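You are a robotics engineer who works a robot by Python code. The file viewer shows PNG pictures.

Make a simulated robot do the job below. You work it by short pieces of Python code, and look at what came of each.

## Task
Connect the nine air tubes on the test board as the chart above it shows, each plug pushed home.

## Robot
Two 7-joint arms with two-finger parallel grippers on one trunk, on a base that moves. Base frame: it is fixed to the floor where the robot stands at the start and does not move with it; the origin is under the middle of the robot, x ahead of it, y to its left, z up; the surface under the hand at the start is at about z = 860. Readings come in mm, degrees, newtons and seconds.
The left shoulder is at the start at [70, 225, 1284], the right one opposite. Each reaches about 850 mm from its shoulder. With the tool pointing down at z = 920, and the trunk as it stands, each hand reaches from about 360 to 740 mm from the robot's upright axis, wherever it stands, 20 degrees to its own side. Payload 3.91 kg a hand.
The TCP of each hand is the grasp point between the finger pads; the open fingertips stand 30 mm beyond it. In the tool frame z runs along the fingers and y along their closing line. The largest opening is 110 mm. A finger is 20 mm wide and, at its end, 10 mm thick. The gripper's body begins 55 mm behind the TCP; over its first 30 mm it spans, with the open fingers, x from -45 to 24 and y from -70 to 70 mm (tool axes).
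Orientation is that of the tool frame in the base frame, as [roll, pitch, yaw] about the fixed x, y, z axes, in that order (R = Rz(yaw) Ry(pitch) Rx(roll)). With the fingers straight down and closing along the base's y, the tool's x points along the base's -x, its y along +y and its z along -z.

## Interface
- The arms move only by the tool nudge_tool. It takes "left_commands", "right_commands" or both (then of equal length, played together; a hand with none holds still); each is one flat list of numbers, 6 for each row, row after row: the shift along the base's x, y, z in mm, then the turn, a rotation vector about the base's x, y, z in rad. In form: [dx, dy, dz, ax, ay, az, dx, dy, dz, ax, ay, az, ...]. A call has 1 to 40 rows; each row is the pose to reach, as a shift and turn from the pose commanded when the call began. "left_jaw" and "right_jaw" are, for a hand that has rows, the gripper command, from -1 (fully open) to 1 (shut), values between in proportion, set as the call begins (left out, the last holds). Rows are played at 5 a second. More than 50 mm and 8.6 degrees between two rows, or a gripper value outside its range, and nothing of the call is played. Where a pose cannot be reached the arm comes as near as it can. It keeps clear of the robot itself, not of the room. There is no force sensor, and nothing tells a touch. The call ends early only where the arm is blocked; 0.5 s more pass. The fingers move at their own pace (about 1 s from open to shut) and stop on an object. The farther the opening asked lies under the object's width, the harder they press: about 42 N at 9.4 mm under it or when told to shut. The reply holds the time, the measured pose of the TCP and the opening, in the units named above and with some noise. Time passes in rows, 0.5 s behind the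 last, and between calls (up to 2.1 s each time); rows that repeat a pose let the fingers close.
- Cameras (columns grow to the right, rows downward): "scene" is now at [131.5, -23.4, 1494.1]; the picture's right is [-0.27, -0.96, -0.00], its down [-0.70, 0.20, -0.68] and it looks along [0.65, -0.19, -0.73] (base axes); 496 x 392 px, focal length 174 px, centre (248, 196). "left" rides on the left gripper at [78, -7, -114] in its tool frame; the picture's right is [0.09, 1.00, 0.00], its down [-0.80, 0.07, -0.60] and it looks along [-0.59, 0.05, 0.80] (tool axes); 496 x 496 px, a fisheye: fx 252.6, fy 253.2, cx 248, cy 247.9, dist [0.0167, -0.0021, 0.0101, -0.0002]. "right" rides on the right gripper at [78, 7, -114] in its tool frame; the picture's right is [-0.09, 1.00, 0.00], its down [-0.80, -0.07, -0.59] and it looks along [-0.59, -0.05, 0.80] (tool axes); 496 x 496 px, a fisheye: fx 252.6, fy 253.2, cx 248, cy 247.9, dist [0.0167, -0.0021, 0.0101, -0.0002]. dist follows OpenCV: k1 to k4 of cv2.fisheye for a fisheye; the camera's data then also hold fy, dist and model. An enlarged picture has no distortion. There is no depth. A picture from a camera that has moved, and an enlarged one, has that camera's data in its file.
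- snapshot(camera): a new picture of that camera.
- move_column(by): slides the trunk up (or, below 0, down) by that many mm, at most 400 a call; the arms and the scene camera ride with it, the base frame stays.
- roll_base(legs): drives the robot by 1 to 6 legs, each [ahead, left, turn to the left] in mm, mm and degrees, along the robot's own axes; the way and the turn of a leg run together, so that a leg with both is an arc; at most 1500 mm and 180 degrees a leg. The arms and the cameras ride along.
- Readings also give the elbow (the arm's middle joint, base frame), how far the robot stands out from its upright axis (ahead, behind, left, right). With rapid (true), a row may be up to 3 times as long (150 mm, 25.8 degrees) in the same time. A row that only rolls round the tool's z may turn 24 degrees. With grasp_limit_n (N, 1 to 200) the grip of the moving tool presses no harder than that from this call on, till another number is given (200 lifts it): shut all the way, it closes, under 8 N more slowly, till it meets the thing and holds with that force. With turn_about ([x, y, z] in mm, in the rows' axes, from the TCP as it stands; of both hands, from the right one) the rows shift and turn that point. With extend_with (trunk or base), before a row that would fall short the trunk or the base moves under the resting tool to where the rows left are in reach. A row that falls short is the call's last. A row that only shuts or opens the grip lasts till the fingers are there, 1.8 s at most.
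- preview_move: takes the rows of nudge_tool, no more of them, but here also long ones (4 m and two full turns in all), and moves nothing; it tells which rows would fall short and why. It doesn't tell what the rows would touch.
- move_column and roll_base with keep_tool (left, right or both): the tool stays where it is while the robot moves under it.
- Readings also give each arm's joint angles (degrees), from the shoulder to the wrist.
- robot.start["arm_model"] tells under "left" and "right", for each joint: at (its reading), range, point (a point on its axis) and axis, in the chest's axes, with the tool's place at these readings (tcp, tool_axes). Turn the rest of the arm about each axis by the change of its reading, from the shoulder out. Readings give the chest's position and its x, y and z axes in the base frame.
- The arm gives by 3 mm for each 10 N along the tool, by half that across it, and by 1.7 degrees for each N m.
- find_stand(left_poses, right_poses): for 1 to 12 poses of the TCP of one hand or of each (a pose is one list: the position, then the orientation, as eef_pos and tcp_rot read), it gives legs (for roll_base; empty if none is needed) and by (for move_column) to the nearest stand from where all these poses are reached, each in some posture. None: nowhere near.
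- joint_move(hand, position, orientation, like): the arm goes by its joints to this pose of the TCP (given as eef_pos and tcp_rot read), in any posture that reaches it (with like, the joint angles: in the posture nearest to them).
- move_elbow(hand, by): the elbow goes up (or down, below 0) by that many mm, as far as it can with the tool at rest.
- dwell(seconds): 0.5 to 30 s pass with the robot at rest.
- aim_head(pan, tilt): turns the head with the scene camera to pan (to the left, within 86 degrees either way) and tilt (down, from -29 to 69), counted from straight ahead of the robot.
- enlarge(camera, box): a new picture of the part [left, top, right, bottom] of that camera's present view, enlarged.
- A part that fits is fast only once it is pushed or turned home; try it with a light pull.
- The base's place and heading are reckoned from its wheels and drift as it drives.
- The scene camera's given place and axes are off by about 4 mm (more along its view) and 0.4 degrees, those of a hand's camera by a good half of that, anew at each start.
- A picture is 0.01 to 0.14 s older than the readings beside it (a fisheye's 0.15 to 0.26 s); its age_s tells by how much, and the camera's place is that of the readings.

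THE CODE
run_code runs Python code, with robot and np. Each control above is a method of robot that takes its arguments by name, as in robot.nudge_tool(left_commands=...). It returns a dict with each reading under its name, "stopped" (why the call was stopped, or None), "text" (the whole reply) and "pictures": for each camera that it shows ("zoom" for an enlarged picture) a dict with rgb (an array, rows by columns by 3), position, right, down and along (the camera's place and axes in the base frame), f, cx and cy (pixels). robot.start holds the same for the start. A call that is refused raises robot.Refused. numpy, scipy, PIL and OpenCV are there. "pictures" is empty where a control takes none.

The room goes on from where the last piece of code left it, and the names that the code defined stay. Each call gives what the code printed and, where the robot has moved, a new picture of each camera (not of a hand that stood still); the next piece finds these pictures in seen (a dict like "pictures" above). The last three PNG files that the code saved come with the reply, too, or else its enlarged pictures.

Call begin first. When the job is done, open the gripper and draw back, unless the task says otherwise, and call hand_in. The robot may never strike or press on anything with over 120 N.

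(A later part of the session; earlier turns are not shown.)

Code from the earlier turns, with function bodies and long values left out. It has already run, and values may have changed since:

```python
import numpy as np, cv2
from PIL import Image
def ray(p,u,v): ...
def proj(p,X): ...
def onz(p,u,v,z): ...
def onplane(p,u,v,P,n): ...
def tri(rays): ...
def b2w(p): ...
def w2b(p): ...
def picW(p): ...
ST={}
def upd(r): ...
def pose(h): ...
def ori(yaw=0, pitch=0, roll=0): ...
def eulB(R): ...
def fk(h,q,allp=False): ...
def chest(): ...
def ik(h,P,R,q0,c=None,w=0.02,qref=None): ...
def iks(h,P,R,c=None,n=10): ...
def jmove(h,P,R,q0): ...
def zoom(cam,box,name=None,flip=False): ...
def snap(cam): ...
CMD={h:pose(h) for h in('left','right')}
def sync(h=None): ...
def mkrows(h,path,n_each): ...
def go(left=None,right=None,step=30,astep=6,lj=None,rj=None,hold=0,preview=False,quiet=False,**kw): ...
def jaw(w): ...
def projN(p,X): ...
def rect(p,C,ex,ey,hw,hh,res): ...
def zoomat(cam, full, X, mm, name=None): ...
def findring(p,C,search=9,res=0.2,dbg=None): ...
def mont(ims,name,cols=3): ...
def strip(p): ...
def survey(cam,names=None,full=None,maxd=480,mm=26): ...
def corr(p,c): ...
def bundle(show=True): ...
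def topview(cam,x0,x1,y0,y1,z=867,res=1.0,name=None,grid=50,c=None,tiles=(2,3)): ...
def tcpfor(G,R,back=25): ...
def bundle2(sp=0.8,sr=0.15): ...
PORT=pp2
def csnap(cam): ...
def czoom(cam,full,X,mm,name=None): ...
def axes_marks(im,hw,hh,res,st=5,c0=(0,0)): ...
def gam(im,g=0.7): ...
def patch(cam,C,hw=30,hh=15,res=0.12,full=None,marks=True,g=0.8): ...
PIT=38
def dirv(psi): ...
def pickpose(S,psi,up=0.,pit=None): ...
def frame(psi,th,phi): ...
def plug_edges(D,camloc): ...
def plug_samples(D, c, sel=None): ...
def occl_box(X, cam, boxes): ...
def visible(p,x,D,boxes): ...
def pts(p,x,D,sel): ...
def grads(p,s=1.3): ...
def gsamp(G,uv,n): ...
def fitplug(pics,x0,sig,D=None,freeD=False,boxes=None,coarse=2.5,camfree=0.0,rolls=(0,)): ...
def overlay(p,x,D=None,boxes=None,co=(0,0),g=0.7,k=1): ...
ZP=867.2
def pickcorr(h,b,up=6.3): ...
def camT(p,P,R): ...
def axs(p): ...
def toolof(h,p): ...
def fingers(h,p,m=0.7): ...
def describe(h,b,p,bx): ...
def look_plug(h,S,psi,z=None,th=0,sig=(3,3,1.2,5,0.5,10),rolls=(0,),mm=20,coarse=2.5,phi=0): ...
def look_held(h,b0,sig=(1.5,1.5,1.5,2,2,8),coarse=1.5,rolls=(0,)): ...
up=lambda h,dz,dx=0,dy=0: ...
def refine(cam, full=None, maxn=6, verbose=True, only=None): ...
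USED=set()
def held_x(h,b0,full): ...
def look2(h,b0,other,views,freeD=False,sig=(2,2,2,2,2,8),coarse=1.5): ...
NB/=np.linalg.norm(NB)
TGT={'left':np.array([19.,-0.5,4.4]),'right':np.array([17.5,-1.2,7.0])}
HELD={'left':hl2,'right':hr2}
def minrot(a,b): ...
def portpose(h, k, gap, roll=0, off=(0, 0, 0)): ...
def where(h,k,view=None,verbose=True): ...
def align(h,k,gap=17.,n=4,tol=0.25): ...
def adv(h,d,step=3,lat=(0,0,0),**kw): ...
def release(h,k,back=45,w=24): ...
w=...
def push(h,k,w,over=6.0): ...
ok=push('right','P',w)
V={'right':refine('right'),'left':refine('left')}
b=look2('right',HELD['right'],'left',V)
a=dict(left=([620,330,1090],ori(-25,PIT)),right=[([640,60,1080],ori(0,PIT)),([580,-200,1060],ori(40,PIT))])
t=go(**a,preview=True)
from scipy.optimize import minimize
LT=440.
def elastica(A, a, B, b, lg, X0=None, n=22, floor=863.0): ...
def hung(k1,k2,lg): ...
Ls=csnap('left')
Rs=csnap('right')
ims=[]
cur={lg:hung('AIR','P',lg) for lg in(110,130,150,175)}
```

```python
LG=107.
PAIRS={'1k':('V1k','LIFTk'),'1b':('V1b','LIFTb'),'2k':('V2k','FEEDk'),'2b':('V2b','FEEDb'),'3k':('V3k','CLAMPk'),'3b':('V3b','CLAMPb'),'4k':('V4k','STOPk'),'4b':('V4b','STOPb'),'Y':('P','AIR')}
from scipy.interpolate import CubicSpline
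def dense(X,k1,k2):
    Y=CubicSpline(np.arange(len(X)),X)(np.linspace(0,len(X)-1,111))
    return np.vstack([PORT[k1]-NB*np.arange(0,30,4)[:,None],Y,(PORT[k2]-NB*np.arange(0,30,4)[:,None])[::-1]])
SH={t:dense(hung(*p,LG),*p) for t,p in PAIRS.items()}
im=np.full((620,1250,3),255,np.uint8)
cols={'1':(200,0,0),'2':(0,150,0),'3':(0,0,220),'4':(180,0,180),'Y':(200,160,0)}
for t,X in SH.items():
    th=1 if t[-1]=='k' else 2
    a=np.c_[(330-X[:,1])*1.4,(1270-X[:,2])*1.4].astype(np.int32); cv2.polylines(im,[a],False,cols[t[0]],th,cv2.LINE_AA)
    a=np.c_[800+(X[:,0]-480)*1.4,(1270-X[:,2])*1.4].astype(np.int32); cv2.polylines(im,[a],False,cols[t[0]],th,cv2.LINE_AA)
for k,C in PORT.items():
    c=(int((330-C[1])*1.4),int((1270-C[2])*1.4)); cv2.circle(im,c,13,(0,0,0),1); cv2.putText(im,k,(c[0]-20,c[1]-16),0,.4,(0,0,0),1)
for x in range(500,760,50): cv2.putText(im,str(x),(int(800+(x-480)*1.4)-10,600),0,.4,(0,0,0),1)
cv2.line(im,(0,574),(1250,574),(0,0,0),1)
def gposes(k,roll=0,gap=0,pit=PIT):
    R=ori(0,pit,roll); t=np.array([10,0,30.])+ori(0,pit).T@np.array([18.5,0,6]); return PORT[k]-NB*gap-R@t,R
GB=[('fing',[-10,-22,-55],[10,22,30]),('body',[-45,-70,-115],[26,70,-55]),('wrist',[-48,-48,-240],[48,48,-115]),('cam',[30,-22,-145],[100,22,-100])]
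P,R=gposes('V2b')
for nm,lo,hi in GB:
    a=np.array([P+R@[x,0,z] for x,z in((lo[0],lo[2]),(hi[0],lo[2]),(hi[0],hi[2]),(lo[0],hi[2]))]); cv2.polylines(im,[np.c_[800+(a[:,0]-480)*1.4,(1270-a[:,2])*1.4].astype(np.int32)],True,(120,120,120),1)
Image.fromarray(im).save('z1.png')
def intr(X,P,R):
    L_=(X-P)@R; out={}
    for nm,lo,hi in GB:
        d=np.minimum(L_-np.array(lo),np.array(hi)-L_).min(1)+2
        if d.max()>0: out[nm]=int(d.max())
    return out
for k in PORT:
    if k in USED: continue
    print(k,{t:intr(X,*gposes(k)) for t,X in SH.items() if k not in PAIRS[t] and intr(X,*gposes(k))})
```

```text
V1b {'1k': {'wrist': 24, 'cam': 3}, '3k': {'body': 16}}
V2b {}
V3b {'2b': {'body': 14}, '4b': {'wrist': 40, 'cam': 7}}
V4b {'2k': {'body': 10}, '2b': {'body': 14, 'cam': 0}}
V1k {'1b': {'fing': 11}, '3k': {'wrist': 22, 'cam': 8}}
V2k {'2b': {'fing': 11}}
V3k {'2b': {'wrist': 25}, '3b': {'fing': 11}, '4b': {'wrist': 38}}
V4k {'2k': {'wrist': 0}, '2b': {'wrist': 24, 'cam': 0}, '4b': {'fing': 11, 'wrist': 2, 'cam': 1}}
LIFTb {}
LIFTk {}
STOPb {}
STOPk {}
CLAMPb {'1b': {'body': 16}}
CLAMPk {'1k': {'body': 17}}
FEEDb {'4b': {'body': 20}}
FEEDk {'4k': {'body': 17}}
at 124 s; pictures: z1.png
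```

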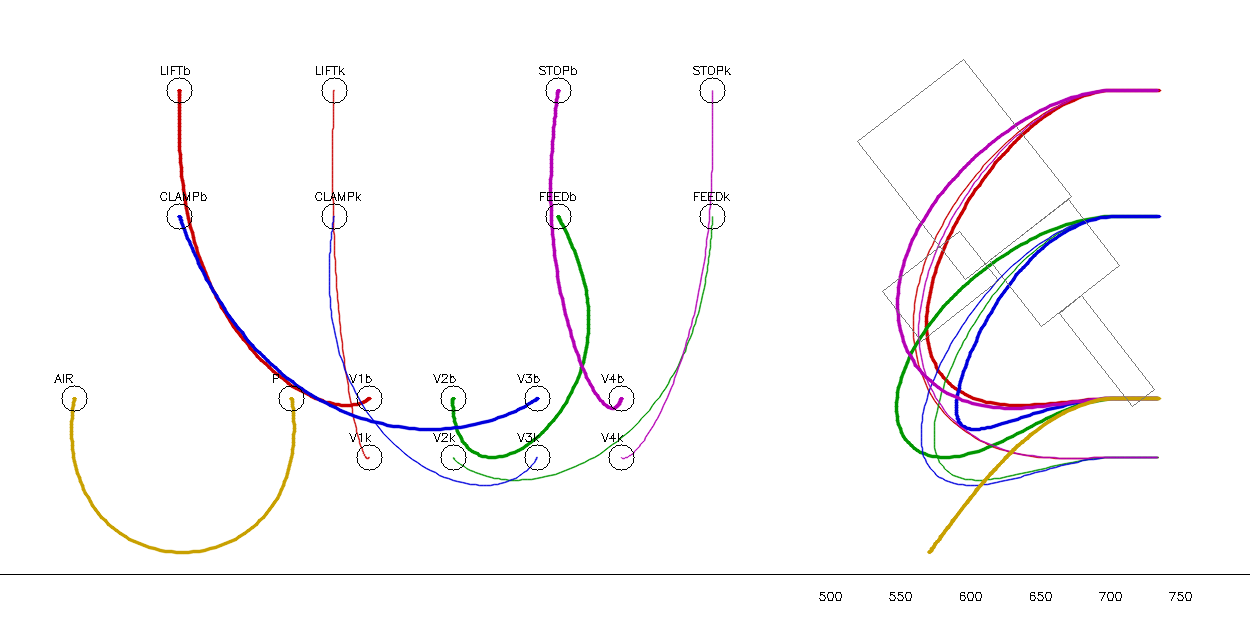

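```python
TUB={'A':(([584.5,300],90),([582,-203],-90)),'B':(([560,235],90),([558.5,-268],-90)),'C':(([538,151],90),([536,-353],-90)),
     'E':(([603,151],90),([604,-353],-90)),'D':(([648,142],104),([650,-340],-80)),'F':(([496,177],104),([507,-305],-60)),'G':(([467,246],73),([530,-234],-62)),'H':(([427,205],90),([439,-299],-90))}
for n_,(l,r_) in TUB.items():
    for s,pk in(('L',l),('R',r_)):
        print(n_,s,{t:intr(X,*pickpose(*pk)) for t,X in SH.items() if intr(X,*pickpose(*pk))})
```

```text
A L {'1k': {'wrist': 3}, '1b': {'wrist': 37}, '3k': {'wrist': 8}, '3b': {'wrist': 31}, 'Y': {'fing': 11, 'cam': 5}}
A R {'2k': {'body': 28, 'cam': 6}, '2b': {'wrist': 31, 'cam': 16}, '4k': {'body': 28}, '4b': {'body': 8, 'wrist': 30}}
B L {'1k': {'wrist': 48, 'cam': 0}, '1b': {'wrist': 20}, '3k': {'wrist': 28, 'cam': 2}, '3b': {'wrist': 18}, 'Y': {'fing': 10}}
B R {'2k': {'wrist': 24, 'cam': 6}, '2b': {'wrist': 28}, '4k': {'wrist': 34}, '4b': {'wrist': 16}}
C L {'1k': {'body': 24, 'wrist': 3}, '1b': {'body': 3}, '3k': {'body': 21, 'wrist': 2}, '3b': {'body': 18}}
C R {'4k': {'wrist': 20}}
E L {'1k': {'body': 31, 'wrist': 3}, '1b': {'body': 22}, '2k': {'cam': 7}, '2b': {'wrist': 3, 'cam': 23}, '3k': {'body': 21, 'wrist': 2, 'cam': 12}, '3b': {'body': 26, 'wrist': 9, 'cam': 15}, 'Y': {'body': 3}}
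E R {'2k': {'wrist': 23}, '4k': {'wrist': 13}}
D L {'1k': {'body': 19}, '1b': {'body': 21}, '2k': {'cam': 12}, '2b': {'wrist': 19, 'cam': 4}, '3k': {'cam': 2}, '3b': {'body': 3}}
D R {'2k': {'wrist': 30}, '4k': {'wrist': 2}}
F L {'1k': {'body': 1, 'wrist': 8}, '1b': {'body': 1}, '3k': {'wrist': 8}, '3b': {'body': 0}}
F R {}
G L {}
G R {}
H L {}
H R {}
at 124 s; pictures: none, as the robot has not moved
```

```python
def scene_plug(S,psi,full=None,c=None,rolls=(0,22)):
    full=full or csnap('scene'); C=np.array([S[0],S[1],ZP]); p=czoom('scene',full,C-10*dirv(psi),45)
    b=fitplug([p],[S[0],S[1],ZP,psi,0,0],np.array([4,4,.2,8,.3,10]),coarse=5,rolls=rolls)
    u,v=proj(p,C-10*dirv(psi)); im=overlay(p,b['x']); u=int(u);v=int(v)
    b['im']=cv2.resize(im[max(0,v-70):v+70,max(0,u-100):u+100],None,fx=1.6,fy=1.6)
    return b
r=go(right=([560,-330,1120],ori(0,PIT)),hold=2)
full=csnap('scene'); ims=[]; PK={}
for n_ in 'EDABC':
    PK[n_]=[]
    for (S,psi) in TUB[n_]:
        if n_=='D' and psi<0: continue
        b=scene_plug(S,psi,full); print(n_,np.round(b['x'],1),'%.2f'%b['score']); ims.append(b['im']); PK[n_].append((b['x'][:2],b['x'][3]))
mont(ims,'z1.png',4)
```

```text
right at [ 560.7 -328.7 1118.8] err [ 0.7  1.3 -1.2] [-0.5  0.1 -0.2] grip 24.3 q [ 38  84 -54 123 -44 -32 112]
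E [603.2 149.2 867.2  89.8  -0.    4. ] 0.29
E [ 603.7 -351.4  867.2  -89.4   -0.2   -5.5] 0.34
D [647.9 141.5 867.2 102.9   0.    6.1] 0.35
A [584.6 298.8 867.1  88.7  -0.4   4.8] 0.39
A [ 581.2 -201.5  867.2  -89.9   -0.1   -2.9] 0.38
B [560.4 233.8 867.1  89.2  -0.2   4.7] 0.36
B [ 558.4 -266.6  867.2  -89.8   -0.1   -7.5] 0.38
C [537.9 149.3 867.2  89.5  -0.   30.4] 0.36
C [ 535.7 -351.1  867.1  -89.7   -0.3   -3.5] 0.40
at 126 s; pictures: scene, right, z1.png
```

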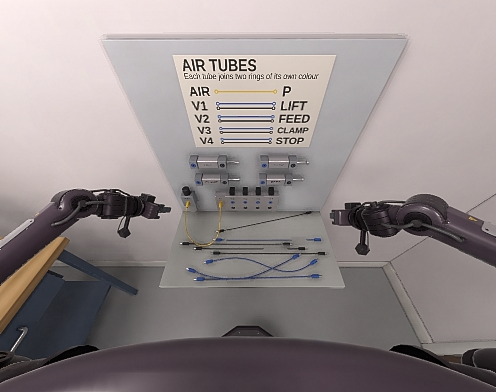

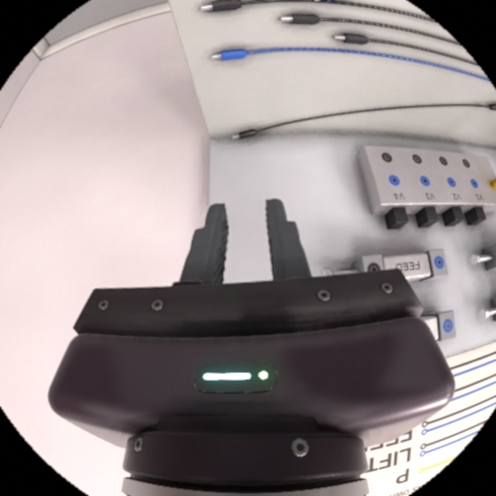

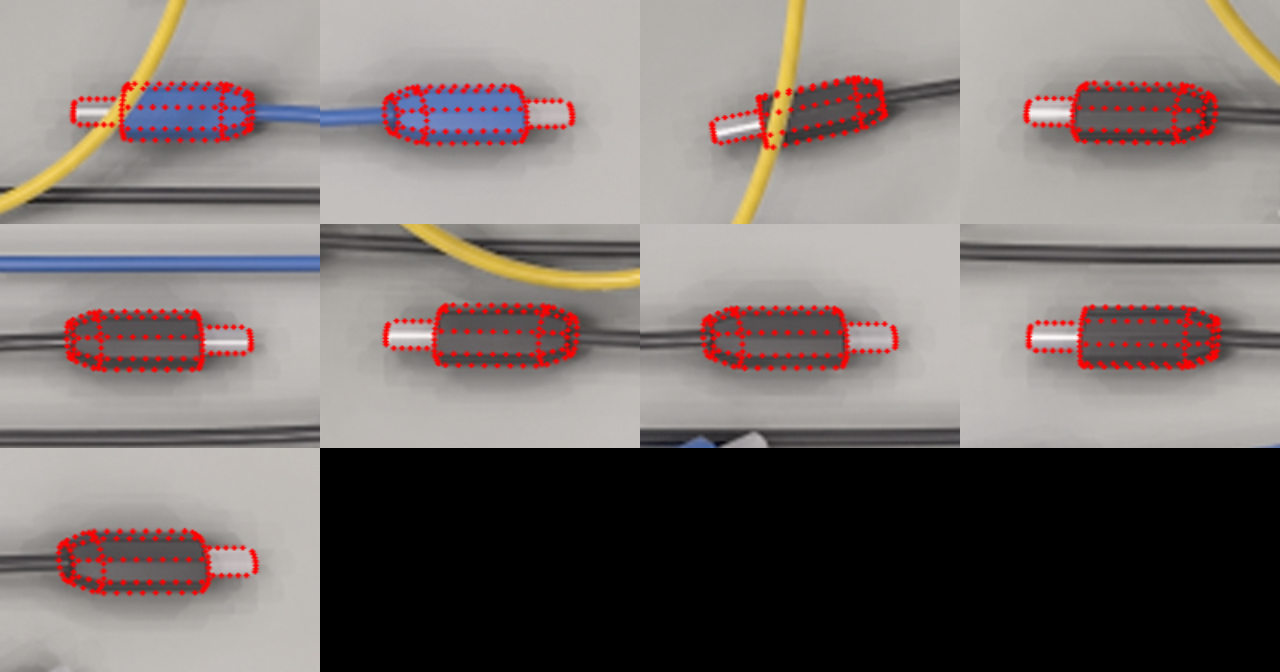

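```python
def pickpose(h,S,psi,up=0.,back=0.):
    R=ori(psi,PIT); d=dirv(psi); l=np.array([-d[1],d[0],0]); t=TGT[h]
    Cn=np.array([S[0],S[1],ZP])-t[0]*d-t[1]*l-np.array([0,0,t[2]-up])-back*d
    return (Cn-R@np.array([10,0,30.]),R)
def pickcorr(h,b,up=0.):
    d=dirv(b['x'][3]); l=np.array([-d[1],d[0],0]); e=b['rel']-TGT[h]
    return (CMD[h][0]+e[0]*d+e[1]*l+np.array([0,0,e[2]+up]),CMD[h][1])
def elbows(hs=('left','right'),by=-300):
    for h in hs:
        try: upd(robot.move_elbow(hand=h,by=by))
        except robot.Refused as e: print('elbow',h,e)
        print(h,'elbow',b2w(ST[h+'_elbow']),np.round(ST[h+'_joint angles']).astype(int),pose(h)[0]-CMD[h][0])
def tgo(force=False,**a):
    pa={k:v for k,v in a.items() if k in('left','right','step','astep')}
    import io,contextlib
    with contextlib.redirect_stdout(io.StringIO()): t=go(**pa,preview=True)
    if 'every row' not in t and not force: raise RuntimeError('preview: '+t)
    r=go(**a)
    if not r['ok']: raise RuntimeError('move fell short')
    return r
tgo(left=([540,220,1060],ori(0,PIT)),right=([560,-300,1060],ori(0,PIT)),lj=jaw(20),rj=jaw(20))
elbows()
l,r_=PK['E']
tgo(left=[([540,130,1000],ori(45,PIT)),pickpose('left',[560,149],90,70,55),pickpose('left',*l,45,30),pickpose('left',*l,13,4)],
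    right=[([570,-300,1000],ori(-45,PIT)),pickpose('right',*r_,70,20),pickpose('right',*r_,45,10),pickpose('right',*r_,13,4)],hold=2,step=25)
bl=look_plug('left',*l); br=look_plug('right',*r_); mont([bl['im'],br['im']],'z1.png')
```

```text
left at [ 541.8  220.7 1059.2] err [ 1.8  0.7 -0.8] [ 0.  -0.2  0.1] grip 20.1 q [  7  57 -30 124 -41 -56  96]
right at [ 560.5 -300.1 1062. ] err [ 0.5 -0.1  2. ] [-0.5 -0.   0. ] grip 20.1 q [ 37  77 -63 119 -33 -40 105]
left elbow [  81.4  295.9 1131.3] [-16  14  -1 124 -21 -67  32] [ 1.4  0.6 -0.7]
right elbow [ 114.6 -286.4 1124.8] [-10  10  17 118 -48 -64  40] [1.6 0.8 2. ]
left at [603.7 116.6 905.2] err [ 1.1  1.  -0.4] [-0.1 -0.1  0.1] grip 20.1 q [ 36  -5 -60  40  37 -96 100]
right at [ 607.7 -318.9  903.2] err [3.1 0.5 0.2] [ 0.3  0.5 -0.2] grip 20.1 q [ 27  18 -46  60  33 -90  89]
left plug [603.6, 147.9, 867.4, 90.3, -0.3, -1.0] score 0.27 from corner (fwd,left,up) [20.9 -1.1 -7.4] yaw,pitch in hand [ 0.4 -0.3] sd [0.06, 0.53, 0.25, 0.14, 0.22, 0.69]
right plug [602.9, -351.8, 867.6, -90.1, -0.2, -3.2] score 0.26 from corner (fwd,left,up) [20.  -3.7 -6.4] yaw,pitch in hand [-0.7 -0.1] sd [0.06, 0.55, 0.26, 0.14, 0.22, 0.7]
at 138 s; pictures: scene, right, left, z1.png
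```

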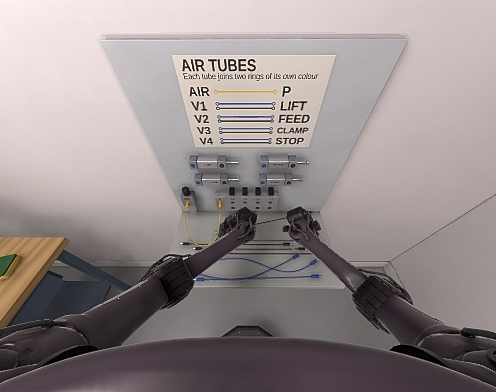

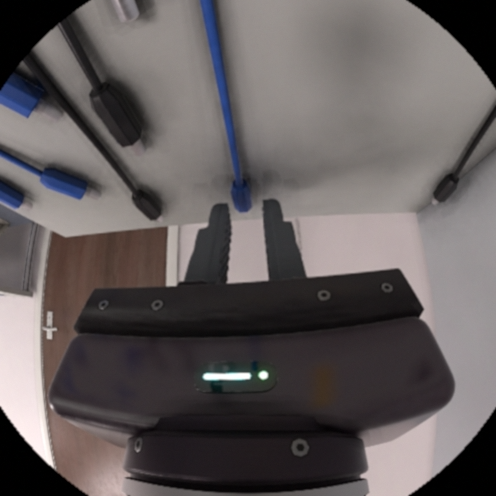

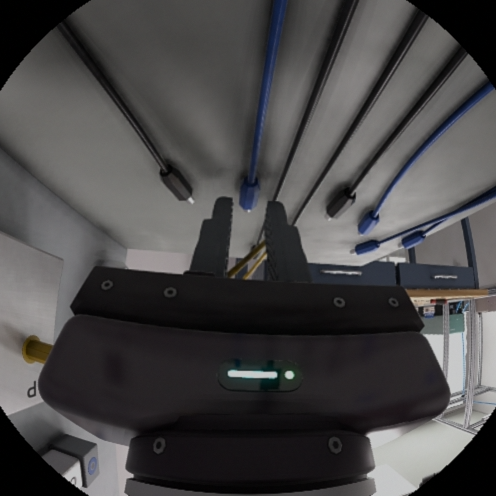

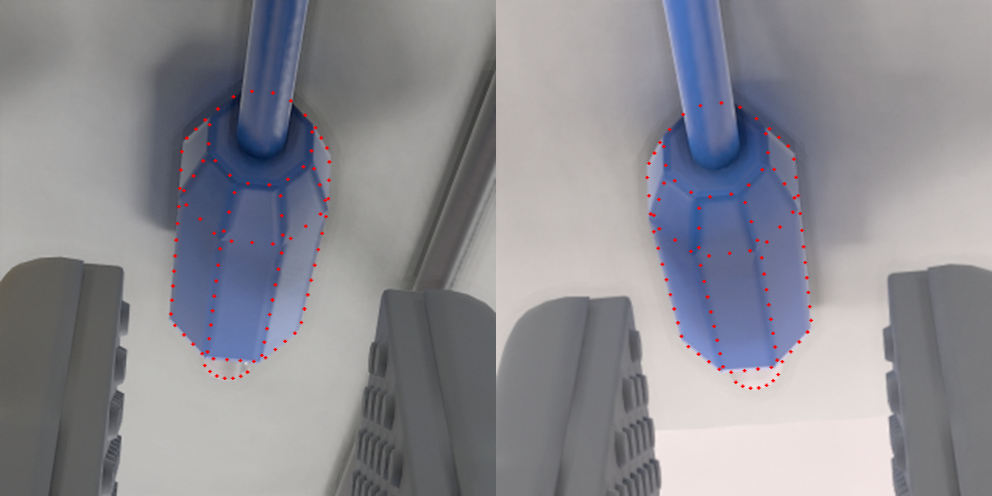

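```python
def grip(bs):
    tgo(**{h:[pickcorr(h,b,7),pickcorr(h,b,0)] for h,b in bs.items()},step=5,hold=2,quiet=True)
    a={h:CMD[h] for h in bs}; a.update({h[0]+'j':1 for h in bs})
    go(**a,hold=5,quiet=True)
    print('grips',[ST[h+'_grip_width'] for h in bs])
    for h,b in bs.items():
        b0=dict(b); b0['tool']=np.array([10,0,30.])+ori(0,PIT).T@TGT[h]; b0['F']=ori(0,PIT).T@frame(0,0,0)
        HELD[h]=look_held(h,b0,sig=(1.5,1.5,1.5,1.5,1.,5),coarse=3)
    mont([HELD[h]['im'] for h in bs],'z1.png')
grip({'left':bl,'right':br})
assert all(9.5<ST[h+'_grip_width']<13 for h in('left','right'))
tgo(left=[up('left',8,0,-3),up('left',12,0,-35),up('left',55,0,-40),up('left',55,-133,-10)],right=[up('right',8,0,3),up('right',12,0,-29),up('right',55,0,-34),up('right',55,-133,-4)],step=15,hold=1)
```

```text
grips [11.1, 11.2]
left plug [606.1, 148.5, 868.1, 90.0, -0.5, 0.7] score 0.26 from corner (fwd,left,up) [19.3 -0.7  3.7] yaw,pitch in hand [ 0.1 -0.4] sd [0.11, 0.72, 0.3, 0.22, 0.25, 0.73]
right plug [603.4, -350.0, 866.9, -90.3, -0.7, -1.6] score 0.27 from corner (fwd,left,up) [17.6 -1.3  7.2] yaw,pitch in hand [-0.8 -0.5] sd [0.11, 0.78, 0.29, 0.24, 0.3, 0.83]
Traceback (most recent call last):
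  File "code45", line 13, in <module>
    tgo(left=[up('left',8,0,-3),up('left',12,0,-35),up('left',55,0,-40),up('left',55,-133,-10)],right=[up('right',8,0,3),up('right',12,0,-29),up('right',55,0,-34),up('right',55,-133,-4)],step=15,hold=1)
    ~~~^^^^^^^^^^^^^^^^^^^^^^^^^^^^^^^^^^^^^^^^^^^^^^^^^^^^^^^^^^^^^^^^^^^^^^^^^^^^^^^^^^^^^^^^^^^^^^^^^^^^^^^^^^^^^^^^^^^^^^^^^^^^^^^^^^^^^^^^^^^^^^^^^^^^^^^^^^^^^^^^^^^^^^^^^^^^^^^^^^^^^^^^^^^^^^^^^^^
  File "code44", line 18, in tgo
    if 'every row' not in t and not force: raise RuntimeError('preview: '+t)
                                           ^^^^^^^^^^^^^^^^^^^^^^^^^^^^^^^^^
RuntimeError: preview: left hand would fall short: row 17 (row 17: joint 6 at its end (1 is at the shoulder); short by 13.0 mm and 0.0 degrees; another posture of the arm reaches the last pose; with extend_with the robot looks for a place from which the rows are in reach)
at 141 s; pictures: scene, right, left, z1.png
```

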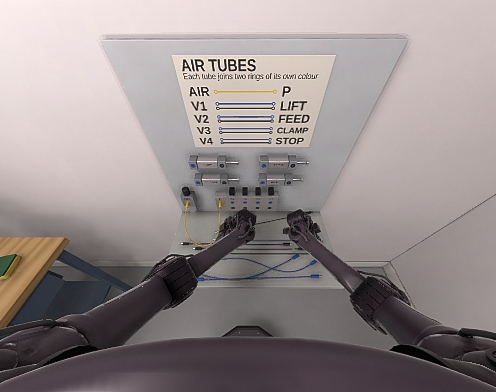

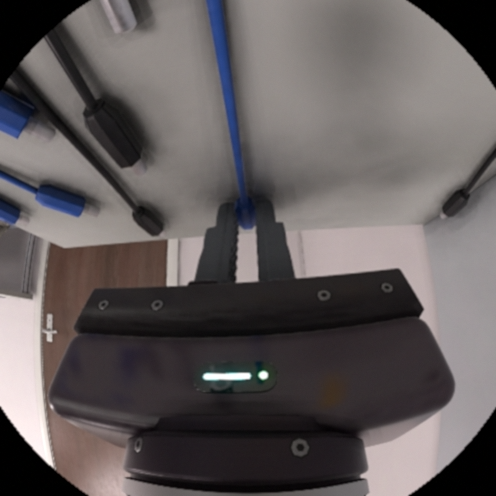

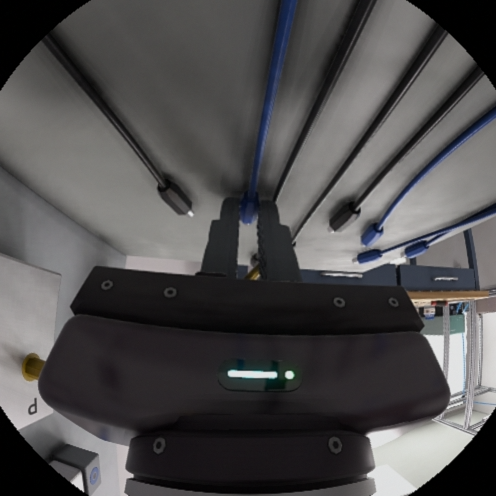

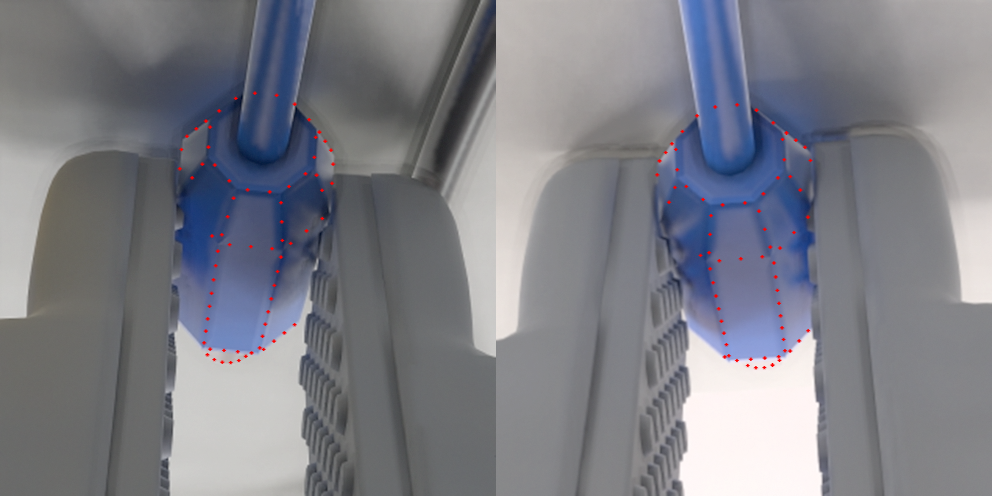

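```python
def heldpose(h,S,psi,z):
    R=ori(psi,PIT); return (np.array([S[0],S[1],z])-R@HELD[h]['tool'],R)
tgo(left=[up('left',8,0,-3),up('left',12,0,-35),up('left',50,0,-40),heldpose('left',[540,125],72,917),heldpose('left',[472,143],70,912),heldpose('left',[472,143],70,880)],
    right=[up('right',8,0,3),up('right',12,0,-29),up('right',50,0,-34),heldpose('right',[535,-368],-90,917),heldpose('right',[470,-350],-88,912),heldpose('right',[470,-350],-88,880)],step=15,hold=1)
```

```text
left at [461.3 117.3 906.4] err [0.2 2.1 0.3] [ 0.2 -0.1 -0.1] grip 11.1 q [  30   19  -90   84   47 -106  100]
right at [ 470.5 -319.7  904.2] err [0.1 2.  1.6] [0.1 0.5 0.1] grip 11.2 q [ 11  37 -56  90  44 -98  94]
at 146 s; pictures: scene, right, left
```

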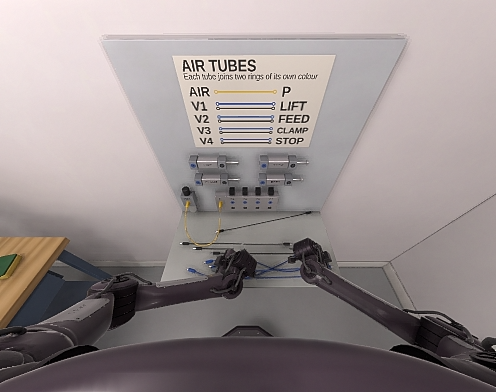

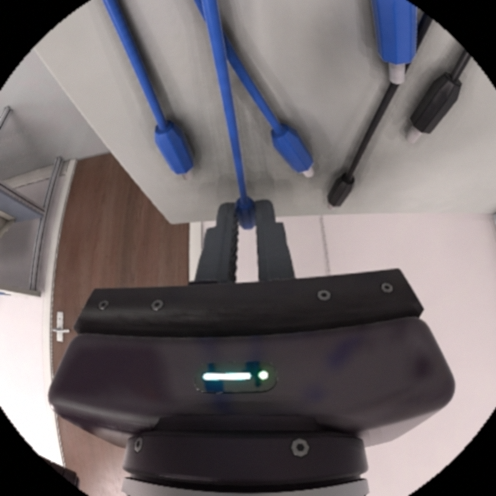

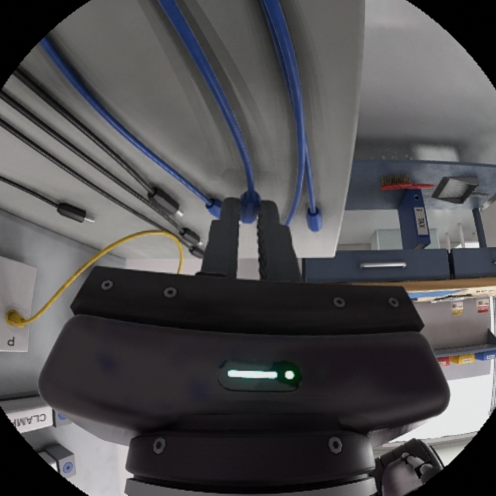

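```python
tgo(left=heldpose('left',[472,143],70,867.2),right=heldpose('right',[470,-350],-88,866.5),step=4,hold=1,quiet=True)
go(left=CMD['left'],right=CMD['right'],lj=jaw(20),rj=jaw(20),hold=4,quiet=True)
tgo(left=up('left',30),right=up('right',30),step=10,quiet=True)
l=PK['D'][0]
tgo(left=[pickpose('left',[540,125],75,55,25),pickpose('left',[620,120],92,50,30),pickpose('left',*l,35,30),pickpose('left',*l,13,4)],
    right=[([500,-330,960],ori(-70,PIT)),([540,-360,1020],ori(-30,PIT))],hold=2,step=20,lj=jaw(24))
bl=look_plug('left',*l); mont([bl['im']],'z1.png')
```

```text
Traceback (most recent call last):
  File "code47", line 6, in <module>
    tgo(left=[pickpose('left',[540,125],75,55,25),pickpose('left',[620,120],92,50,30),pickpose('left',*l,35,30),pickpose('left',*l,13,4)],
    ~~~^^^^^^^^^^^^^^^^^^^^^^^^^^^^^^^^^^^^^^^^^^^^^^^^^^^^^^^^^^^^^^^^^^^^^^^^^^^^^^^^^^^^^^^^^^^^^^^^^^^^^^^^^^^^^^^^^^^^^^^^^^^^^^^^^^^
  File "code44", line 18, in tgo
    if 'every row' not in t and not force: raise RuntimeError('preview: '+t)
                                           ^^^^^^^^^^^^^^^^^^^^^^^^^^^^^^^^^
RuntimeError: preview: left hand would fall short: row 13, 14, 15, 16, 17 (row 13: the arm would meet the robot's body; short by 5.0 mm and 1.0 degrees; the last pose is in reach with the trunk moved by -50.0 mm; with extend_with the robot looks for a place from which the rows are in reach)
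at 150 s; pictures: scene, right, left
```

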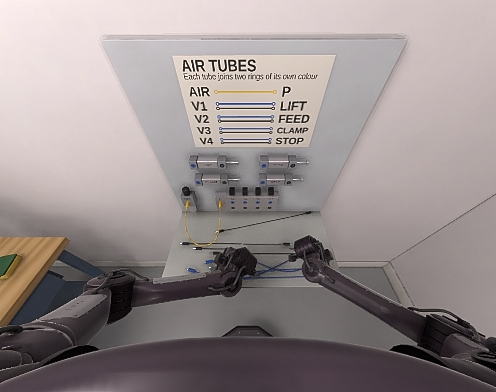

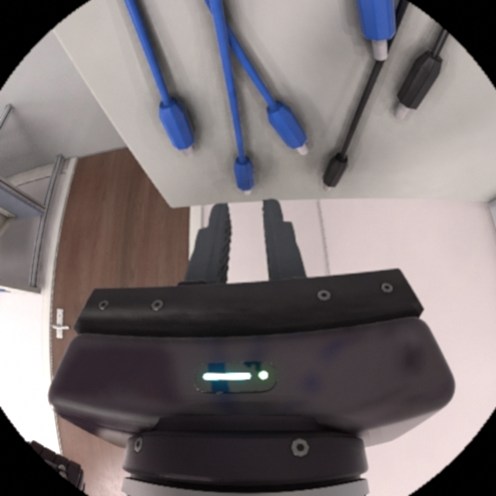

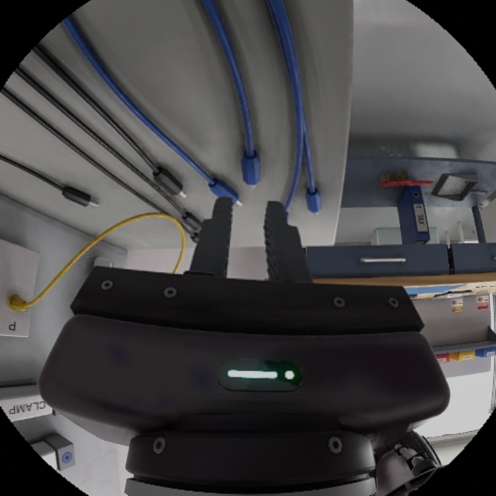

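```python
def pickcorr(h,b,up=0.):
    R=CMD[h][1]; z=R[:,2]; psi=np.degrees(np.arctan2(z[1],z[0])); d=dirv(psi); l=np.array([-d[1],d[0],0])
    e=b['rel']-14*dirv(b['ang'][0])-(TGT[h]-14*dirv(0))
    return (CMD[h][0]+e[0]*d+e[1]*l+np.array([0,0,e[2]+up]),R)
def eqplug(pk,psi):
    S=np.r_[pk[0],0]-14*dirv(pk[1])+14*dirv(psi); return (S[:2],psi)
l=PK['D'][0]; le=eqplug(l,90)
tgo(left=[pickpose('left',[540,125],75,55,25),pickpose('left',[620,125],85,50,25),pickpose('left',*le,35,22),pickpose('left',*le,13,4)],
    right=[([500,-330,960],ori(-70,PIT)),([540,-360,1020],ori(-30,PIT))],hold=2,step=20,lj=jaw(26))
bl=look_plug('left',*l); mont([bl['im']],'z1.png')
```

```text
Traceback (most recent call last):
  File "code48", line 9, in <module>
    tgo(left=[pickpose('left',[540,125],75,55,25),pickpose('left',[620,125],85,50,25),pickpose('left',*le,35,22),pickpose('left',*le,13,4)],
    ~~~^^^^^^^^^^^^^^^^^^^^^^^^^^^^^^^^^^^^^^^^^^^^^^^^^^^^^^^^^^^^^^^^^^^^^^^^^^^^^^^^^^^^^^^^^^^^^^^^^^^^^^^^^^^^^^^^^^^^^^^^^^^^^^^^^^^^^
  File "code44", line 18, in tgo
    if 'every row' not in t and not force: raise RuntimeError('preview: '+t)
                                           ^^^^^^^^^^^^^^^^^^^^^^^^^^^^^^^^^
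RuntimeError: preview: left hand would fall short: row 17 (row 17: the arm would meet the robot's body; short by 8.0 mm and 0.0 degrees; the last pose is in reach with the trunk moved by -100.0 mm; with extend_with the robot looks for a place from which the rows are in reach)
at 150 s; pictures: scene
```

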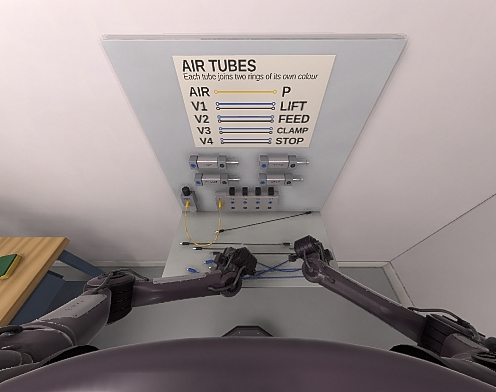

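```python
def column(by):
    r=upd(robot.move_column(by=float(by),keep_tool='both')); 
    print('chest z',ST['chest position'][2],[pose(h)[0]-CMD[h][0] for h in('left','right')],np.round(ST['left_joint angles']).astype(int),np.round(ST['right_joint angles']).astype(int))
tgo(left=[pickpose('left',[540,125],75,55,25),pickpose('left',[620,125],85,50,25)],
    right=[([500,-330,960],ori(-70,PIT)),([560,-360,1020],ori(-30,PIT))],step=20,lj=jaw(26))
column(-70)
tgo(left=[pickpose('left',*le,35,22),pickpose('left',*le,13,4)],hold=2,step=15)
bl=look_plug('left',*l); mont([bl['im']],'z1.png')
```

```text
left at [615.1  71.3 943.6] err [0.3 0.7 1. ] [ 0.1  0.1 -0. ] grip 26.2 q [  40   -8  -63   41   36 -100   97]
right at [ 560.1 -358.2 1020.6] err [0.1 1.8 0.6] [-0.4  0.3 -0.4] grip 20.4 q [-13  29  -4 113   1 -68  46]
chest z 1347.3 [array([0.7, 0.8, 1.4]), array([0.8, 1.6, 1.6])] [  45   -1  -70   57   40 -114   94] [-10  22   4 121   0 -79  37]
left at [651.5 107.7 906.2] err [ 1.  -0.5  0.6] [ 0.5 -0.2 -0.2] grip 26.2 q [  45   -7  -59   38   37 -101   95]
left plug [648.5, 141.9, 866.3, 103.4, -0.3, -1.6] score 0.31 from corner (fwd,left,up) [22.6  2.4 -9.7] yaw,pitch in hand [13.6 -0.5] sd [0.05, 0.51, 0.24, 0.15, 0.2, 0.63]
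at 156 s; pictures: scene, right, left, z1.png
```

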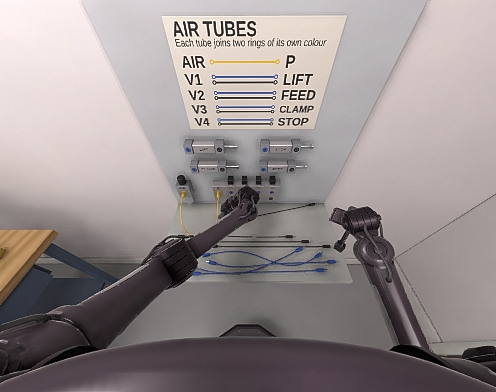

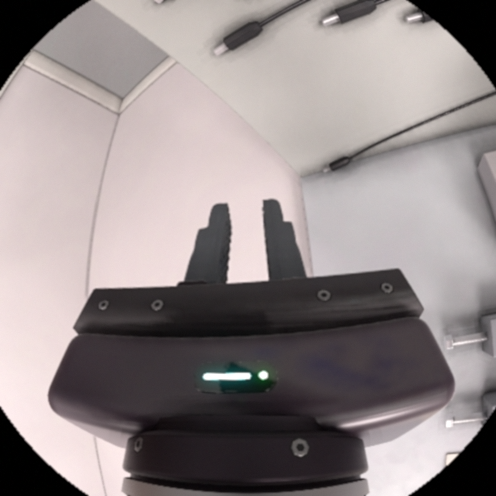

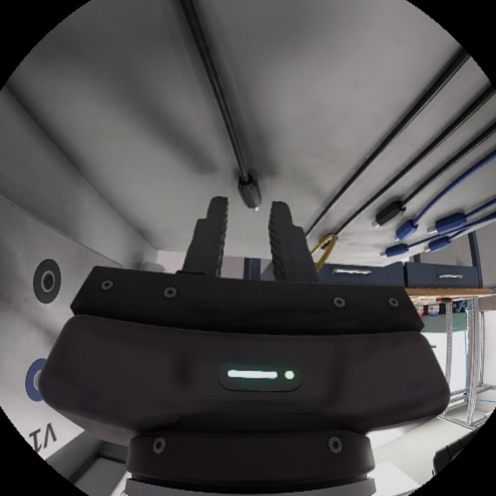

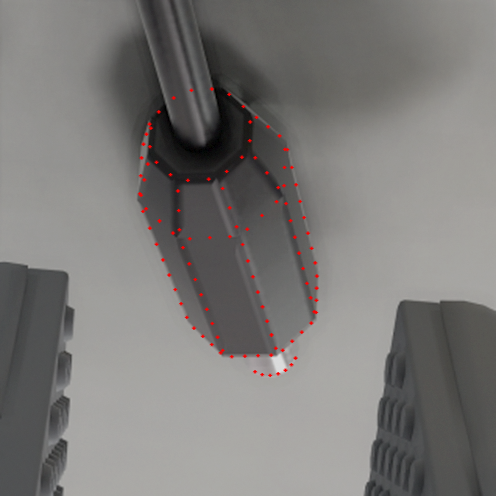

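```python
grip({'left':bl})
assert 9.5<ST['left_grip_width']<13
tgo(left=[up('left',8,-3,-3),up('left',20,-12,-28),([605,75,940],ori(80,PIT))],step=12)
column(70)
tgo(left=[([570,100,1000],ori(55,PIT)),([520,140,1080],ori(30,PIT))],step=18,hold=1)
tv=topview('scene',380,780,-380,340,res=0.65,name='z2.png')
```

```text
grips [11.4]
left plug [654.5, 142.6, 867.8, 89.1, -0.1, -0.6] score 0.30 from corner (fwd,left,up) [19.3 -1.1  5. ] yaw,pitch in hand [-0.6 -0.4] sd [0.09, 0.76, 0.3, 0.19, 0.25, 0.77]
left at [603.8  75.2 940.3] err [-1.2  0.2  0.3] [0.2 0.1 0.1] grip 11.4 q [  44    3  -73   63   42 -114   91]
chest z 1415.3 [array([-0.1, -0.1, -0.7]), array([ 0.6,  0.9, -0.4])] [  38   -3  -67   50   38 -101   94] [-13  28  -3 112   2 -68  44]
left at [ 520.1  140.6 1079.2] err [ 0.1  0.6 -0.8] [ 0.  -0.1 -0.2] grip 11.4 q [  36   41  -79  121   37 -100   66]
at 167 s; pictures: scene, left, z1.png, z2.png
```

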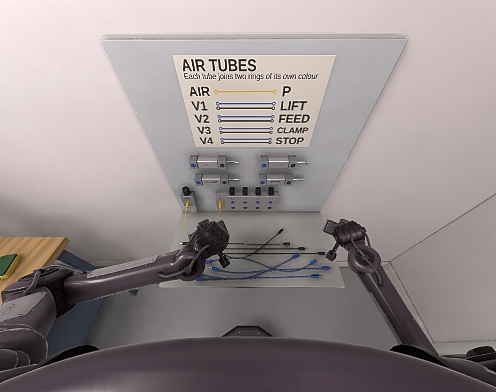

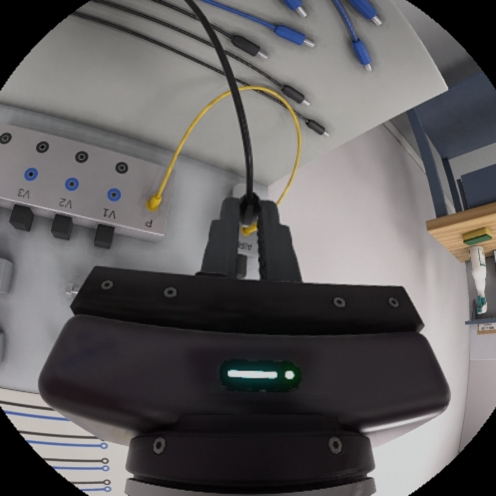

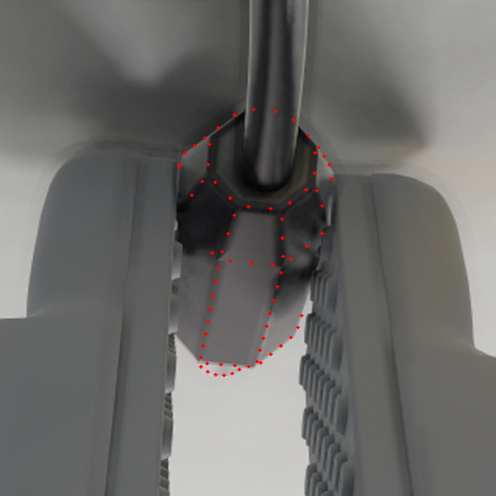

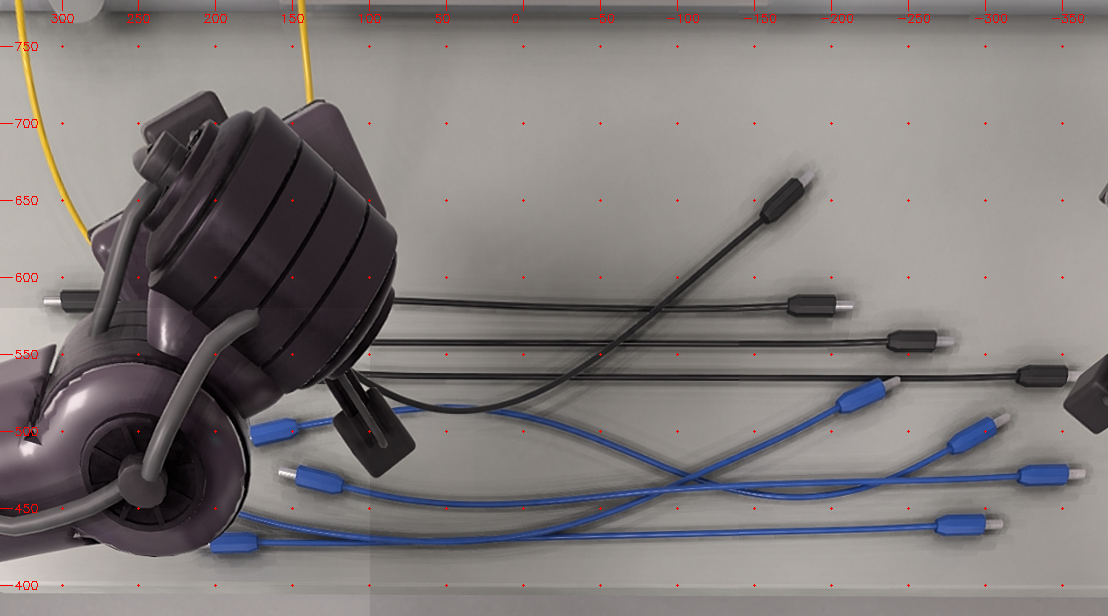

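```python
b=scene_plug([660,-180],-46); print(b['x'],b['score']); r_=(b['x'][:2],b['x'][3])
tgo(right=[pickpose('right',*r_,80,30),pickpose('right',*r_,35,15),pickpose('right',*r_,13,4)],hold=2,step=20,rj=jaw(24))
br=look_plug('right',*r_,rolls=(0,22)); mont([b['im'],br['im']],'z2.png')
```

```text
[ 658.8 -178.   867.2  -46.6   -0.2    7.2] 0.3942836347607198
right at [ 638.6 -153.2  902.7] err [ 1.   0.7 -0.3] [-0.4  0.4 -0. ] grip 24.1 q [ 28  13 -60  65  30 -76  72]
right plug [659.2, -180.5, 866.8, -46.6, 0.3, -2.6] score 0.29 from corner (fwd,left,up) [22.9 -3.9 -7. ] yaw,pitch in hand [0.2 0.4] sd [0.36, 0.44, 0.26, 0.14, 0.22, 0.77]
at 172 s; pictures: scene, right, z2.png
```

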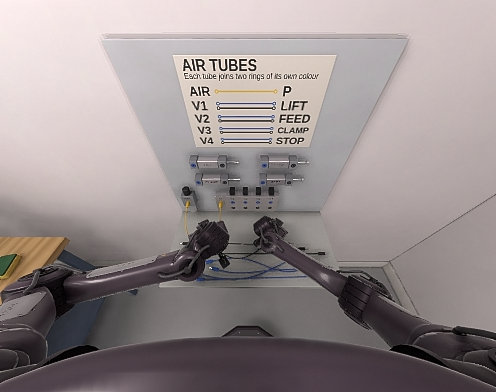

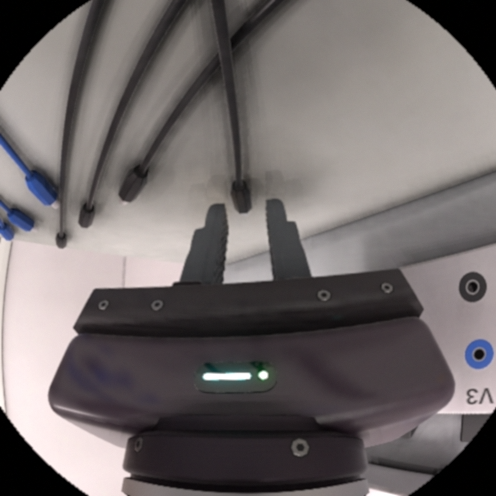

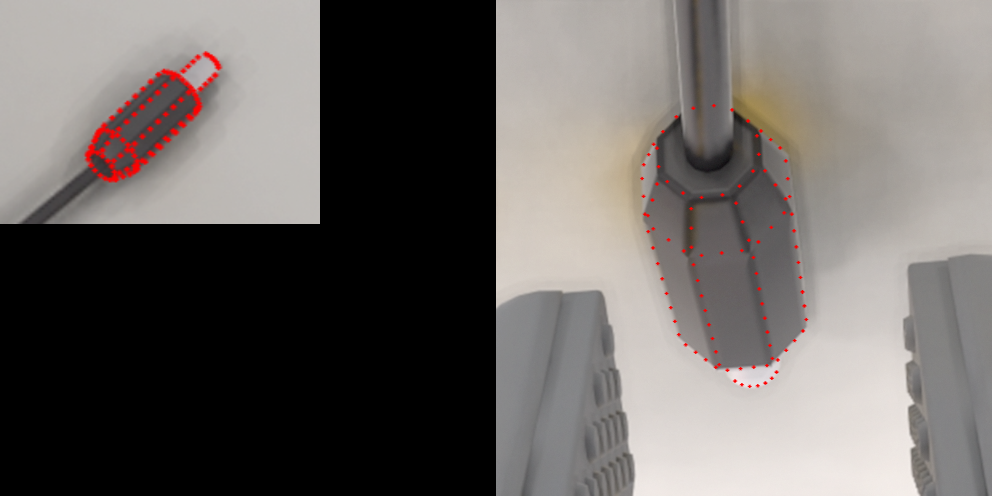

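```python
def mutual(x=650,y=0,z=1060,via=None,half=90,yaw=30):
    L_=[([x,y+half,z],ori(-yaw,PIT))]; R_=[([x,y-half,z],ori(yaw,PIT))]
    if via: L_=via[0]+L_; R_=via[1]+R_
    tgo(left=L_,right=R_,step=22,astep=5.5,hold=3)
    V={c:refine(c) for c in('left','right')}; ims=[]
    for h,o in(('left','right'),('right','left')):
        b=look2(h,HELD[h],o,V,coarse=2); b=look2(h,b,o,V,coarse=0.6); HELD[h]=b; ims+=[b['im'],b['im2']]
    mont(ims,'z2.png',2)
grip({'right':br})
assert 9.5<ST['right_grip_width']<13
mutual(650,50,1060,via=([CMD['left'],([560,160,1070],ori(5,PIT))],[up('right',40,-15),([620,-110,1020],ori(-5,PIT))]))
```

```text
grips [11.0]
right plug [658.8, -178.2, 867.1, -47.1, -0.5, -2.0] score 0.28 from corner (fwd,left,up) [14.8 -1.2  7.1] yaw,pitch in hand [-0.4 -0.6] sd [0.48, 0.57, 0.28, 0.24, 0.31, 0.77]
left at [ 652.2  141.2 1058.9] err [ 2.2  1.2 -1.1] [ 0.1 -0.   0.2] grip 11.4 q [ 12  -1   7  97 -57 -66  23]
right at [ 651.6  -37.2 1061.2] err [1.6 2.8 1.2] [-0.   0.  -0.3] grip 11.0 q [ 16   6 -19  95 -39 -64  32]
left rings ['V1k', 'V2b', 'V2k', 'V3b', 'V3k', 'V4b'] corr [0.63, 0.71, 1.13, -0.02, 0.05, -0.08] res 0.04
right rings ['V4b', 'V3b', 'V4k', 'V3k', 'V1b', 'V1k'] corr [-0.94, 0.05, 0.96, 0.07, -0.05, -0.05] res 0.03
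left plug [678.3, 124.8, 1034.7, -29.9, -0.4, 0.9] score 0.36 from corner (fwd,left,up) [21.1 -0.7  4.4] yaw,pitch in hand [ 0.  -0.4] sd [0.09, 0.12, 0.08, 0.21, 0.12, 0.72]
left plug [678.3, 124.8, 1034.7, -29.9, -0.4, 1.0] score 0.36 from corner (fwd,left,up) [21.1 -0.7  4.4] yaw,pitch in hand [ 0.  -0.4] sd [0.09, 0.12, 0.08, 0.21, 0.12, 0.72]
right plug [674.5, -26.0, 1037.4, 29.2, 0.1, 0.5] score 0.35 from corner (fwd,left,up) [15.1 -1.2  7. ] yaw,pitch in hand [-0.5 -0. ] sd [0.08, 0.11, 0.08, 0.19, 0.1, 0.69]
right plug [674.5, -26.0, 1037.4, 29.2, 0.2, 0.5] score 0.35 from corner (fwd,left,up) [15.1 -1.2  7.1] yaw,pitch in hand [-0.6  0.1] sd [0.08, 0.11, 0.08, 0.19, 0.1, 0.68]
at 181 s; pictures: scene, right, left, z1.png, z2.png
```

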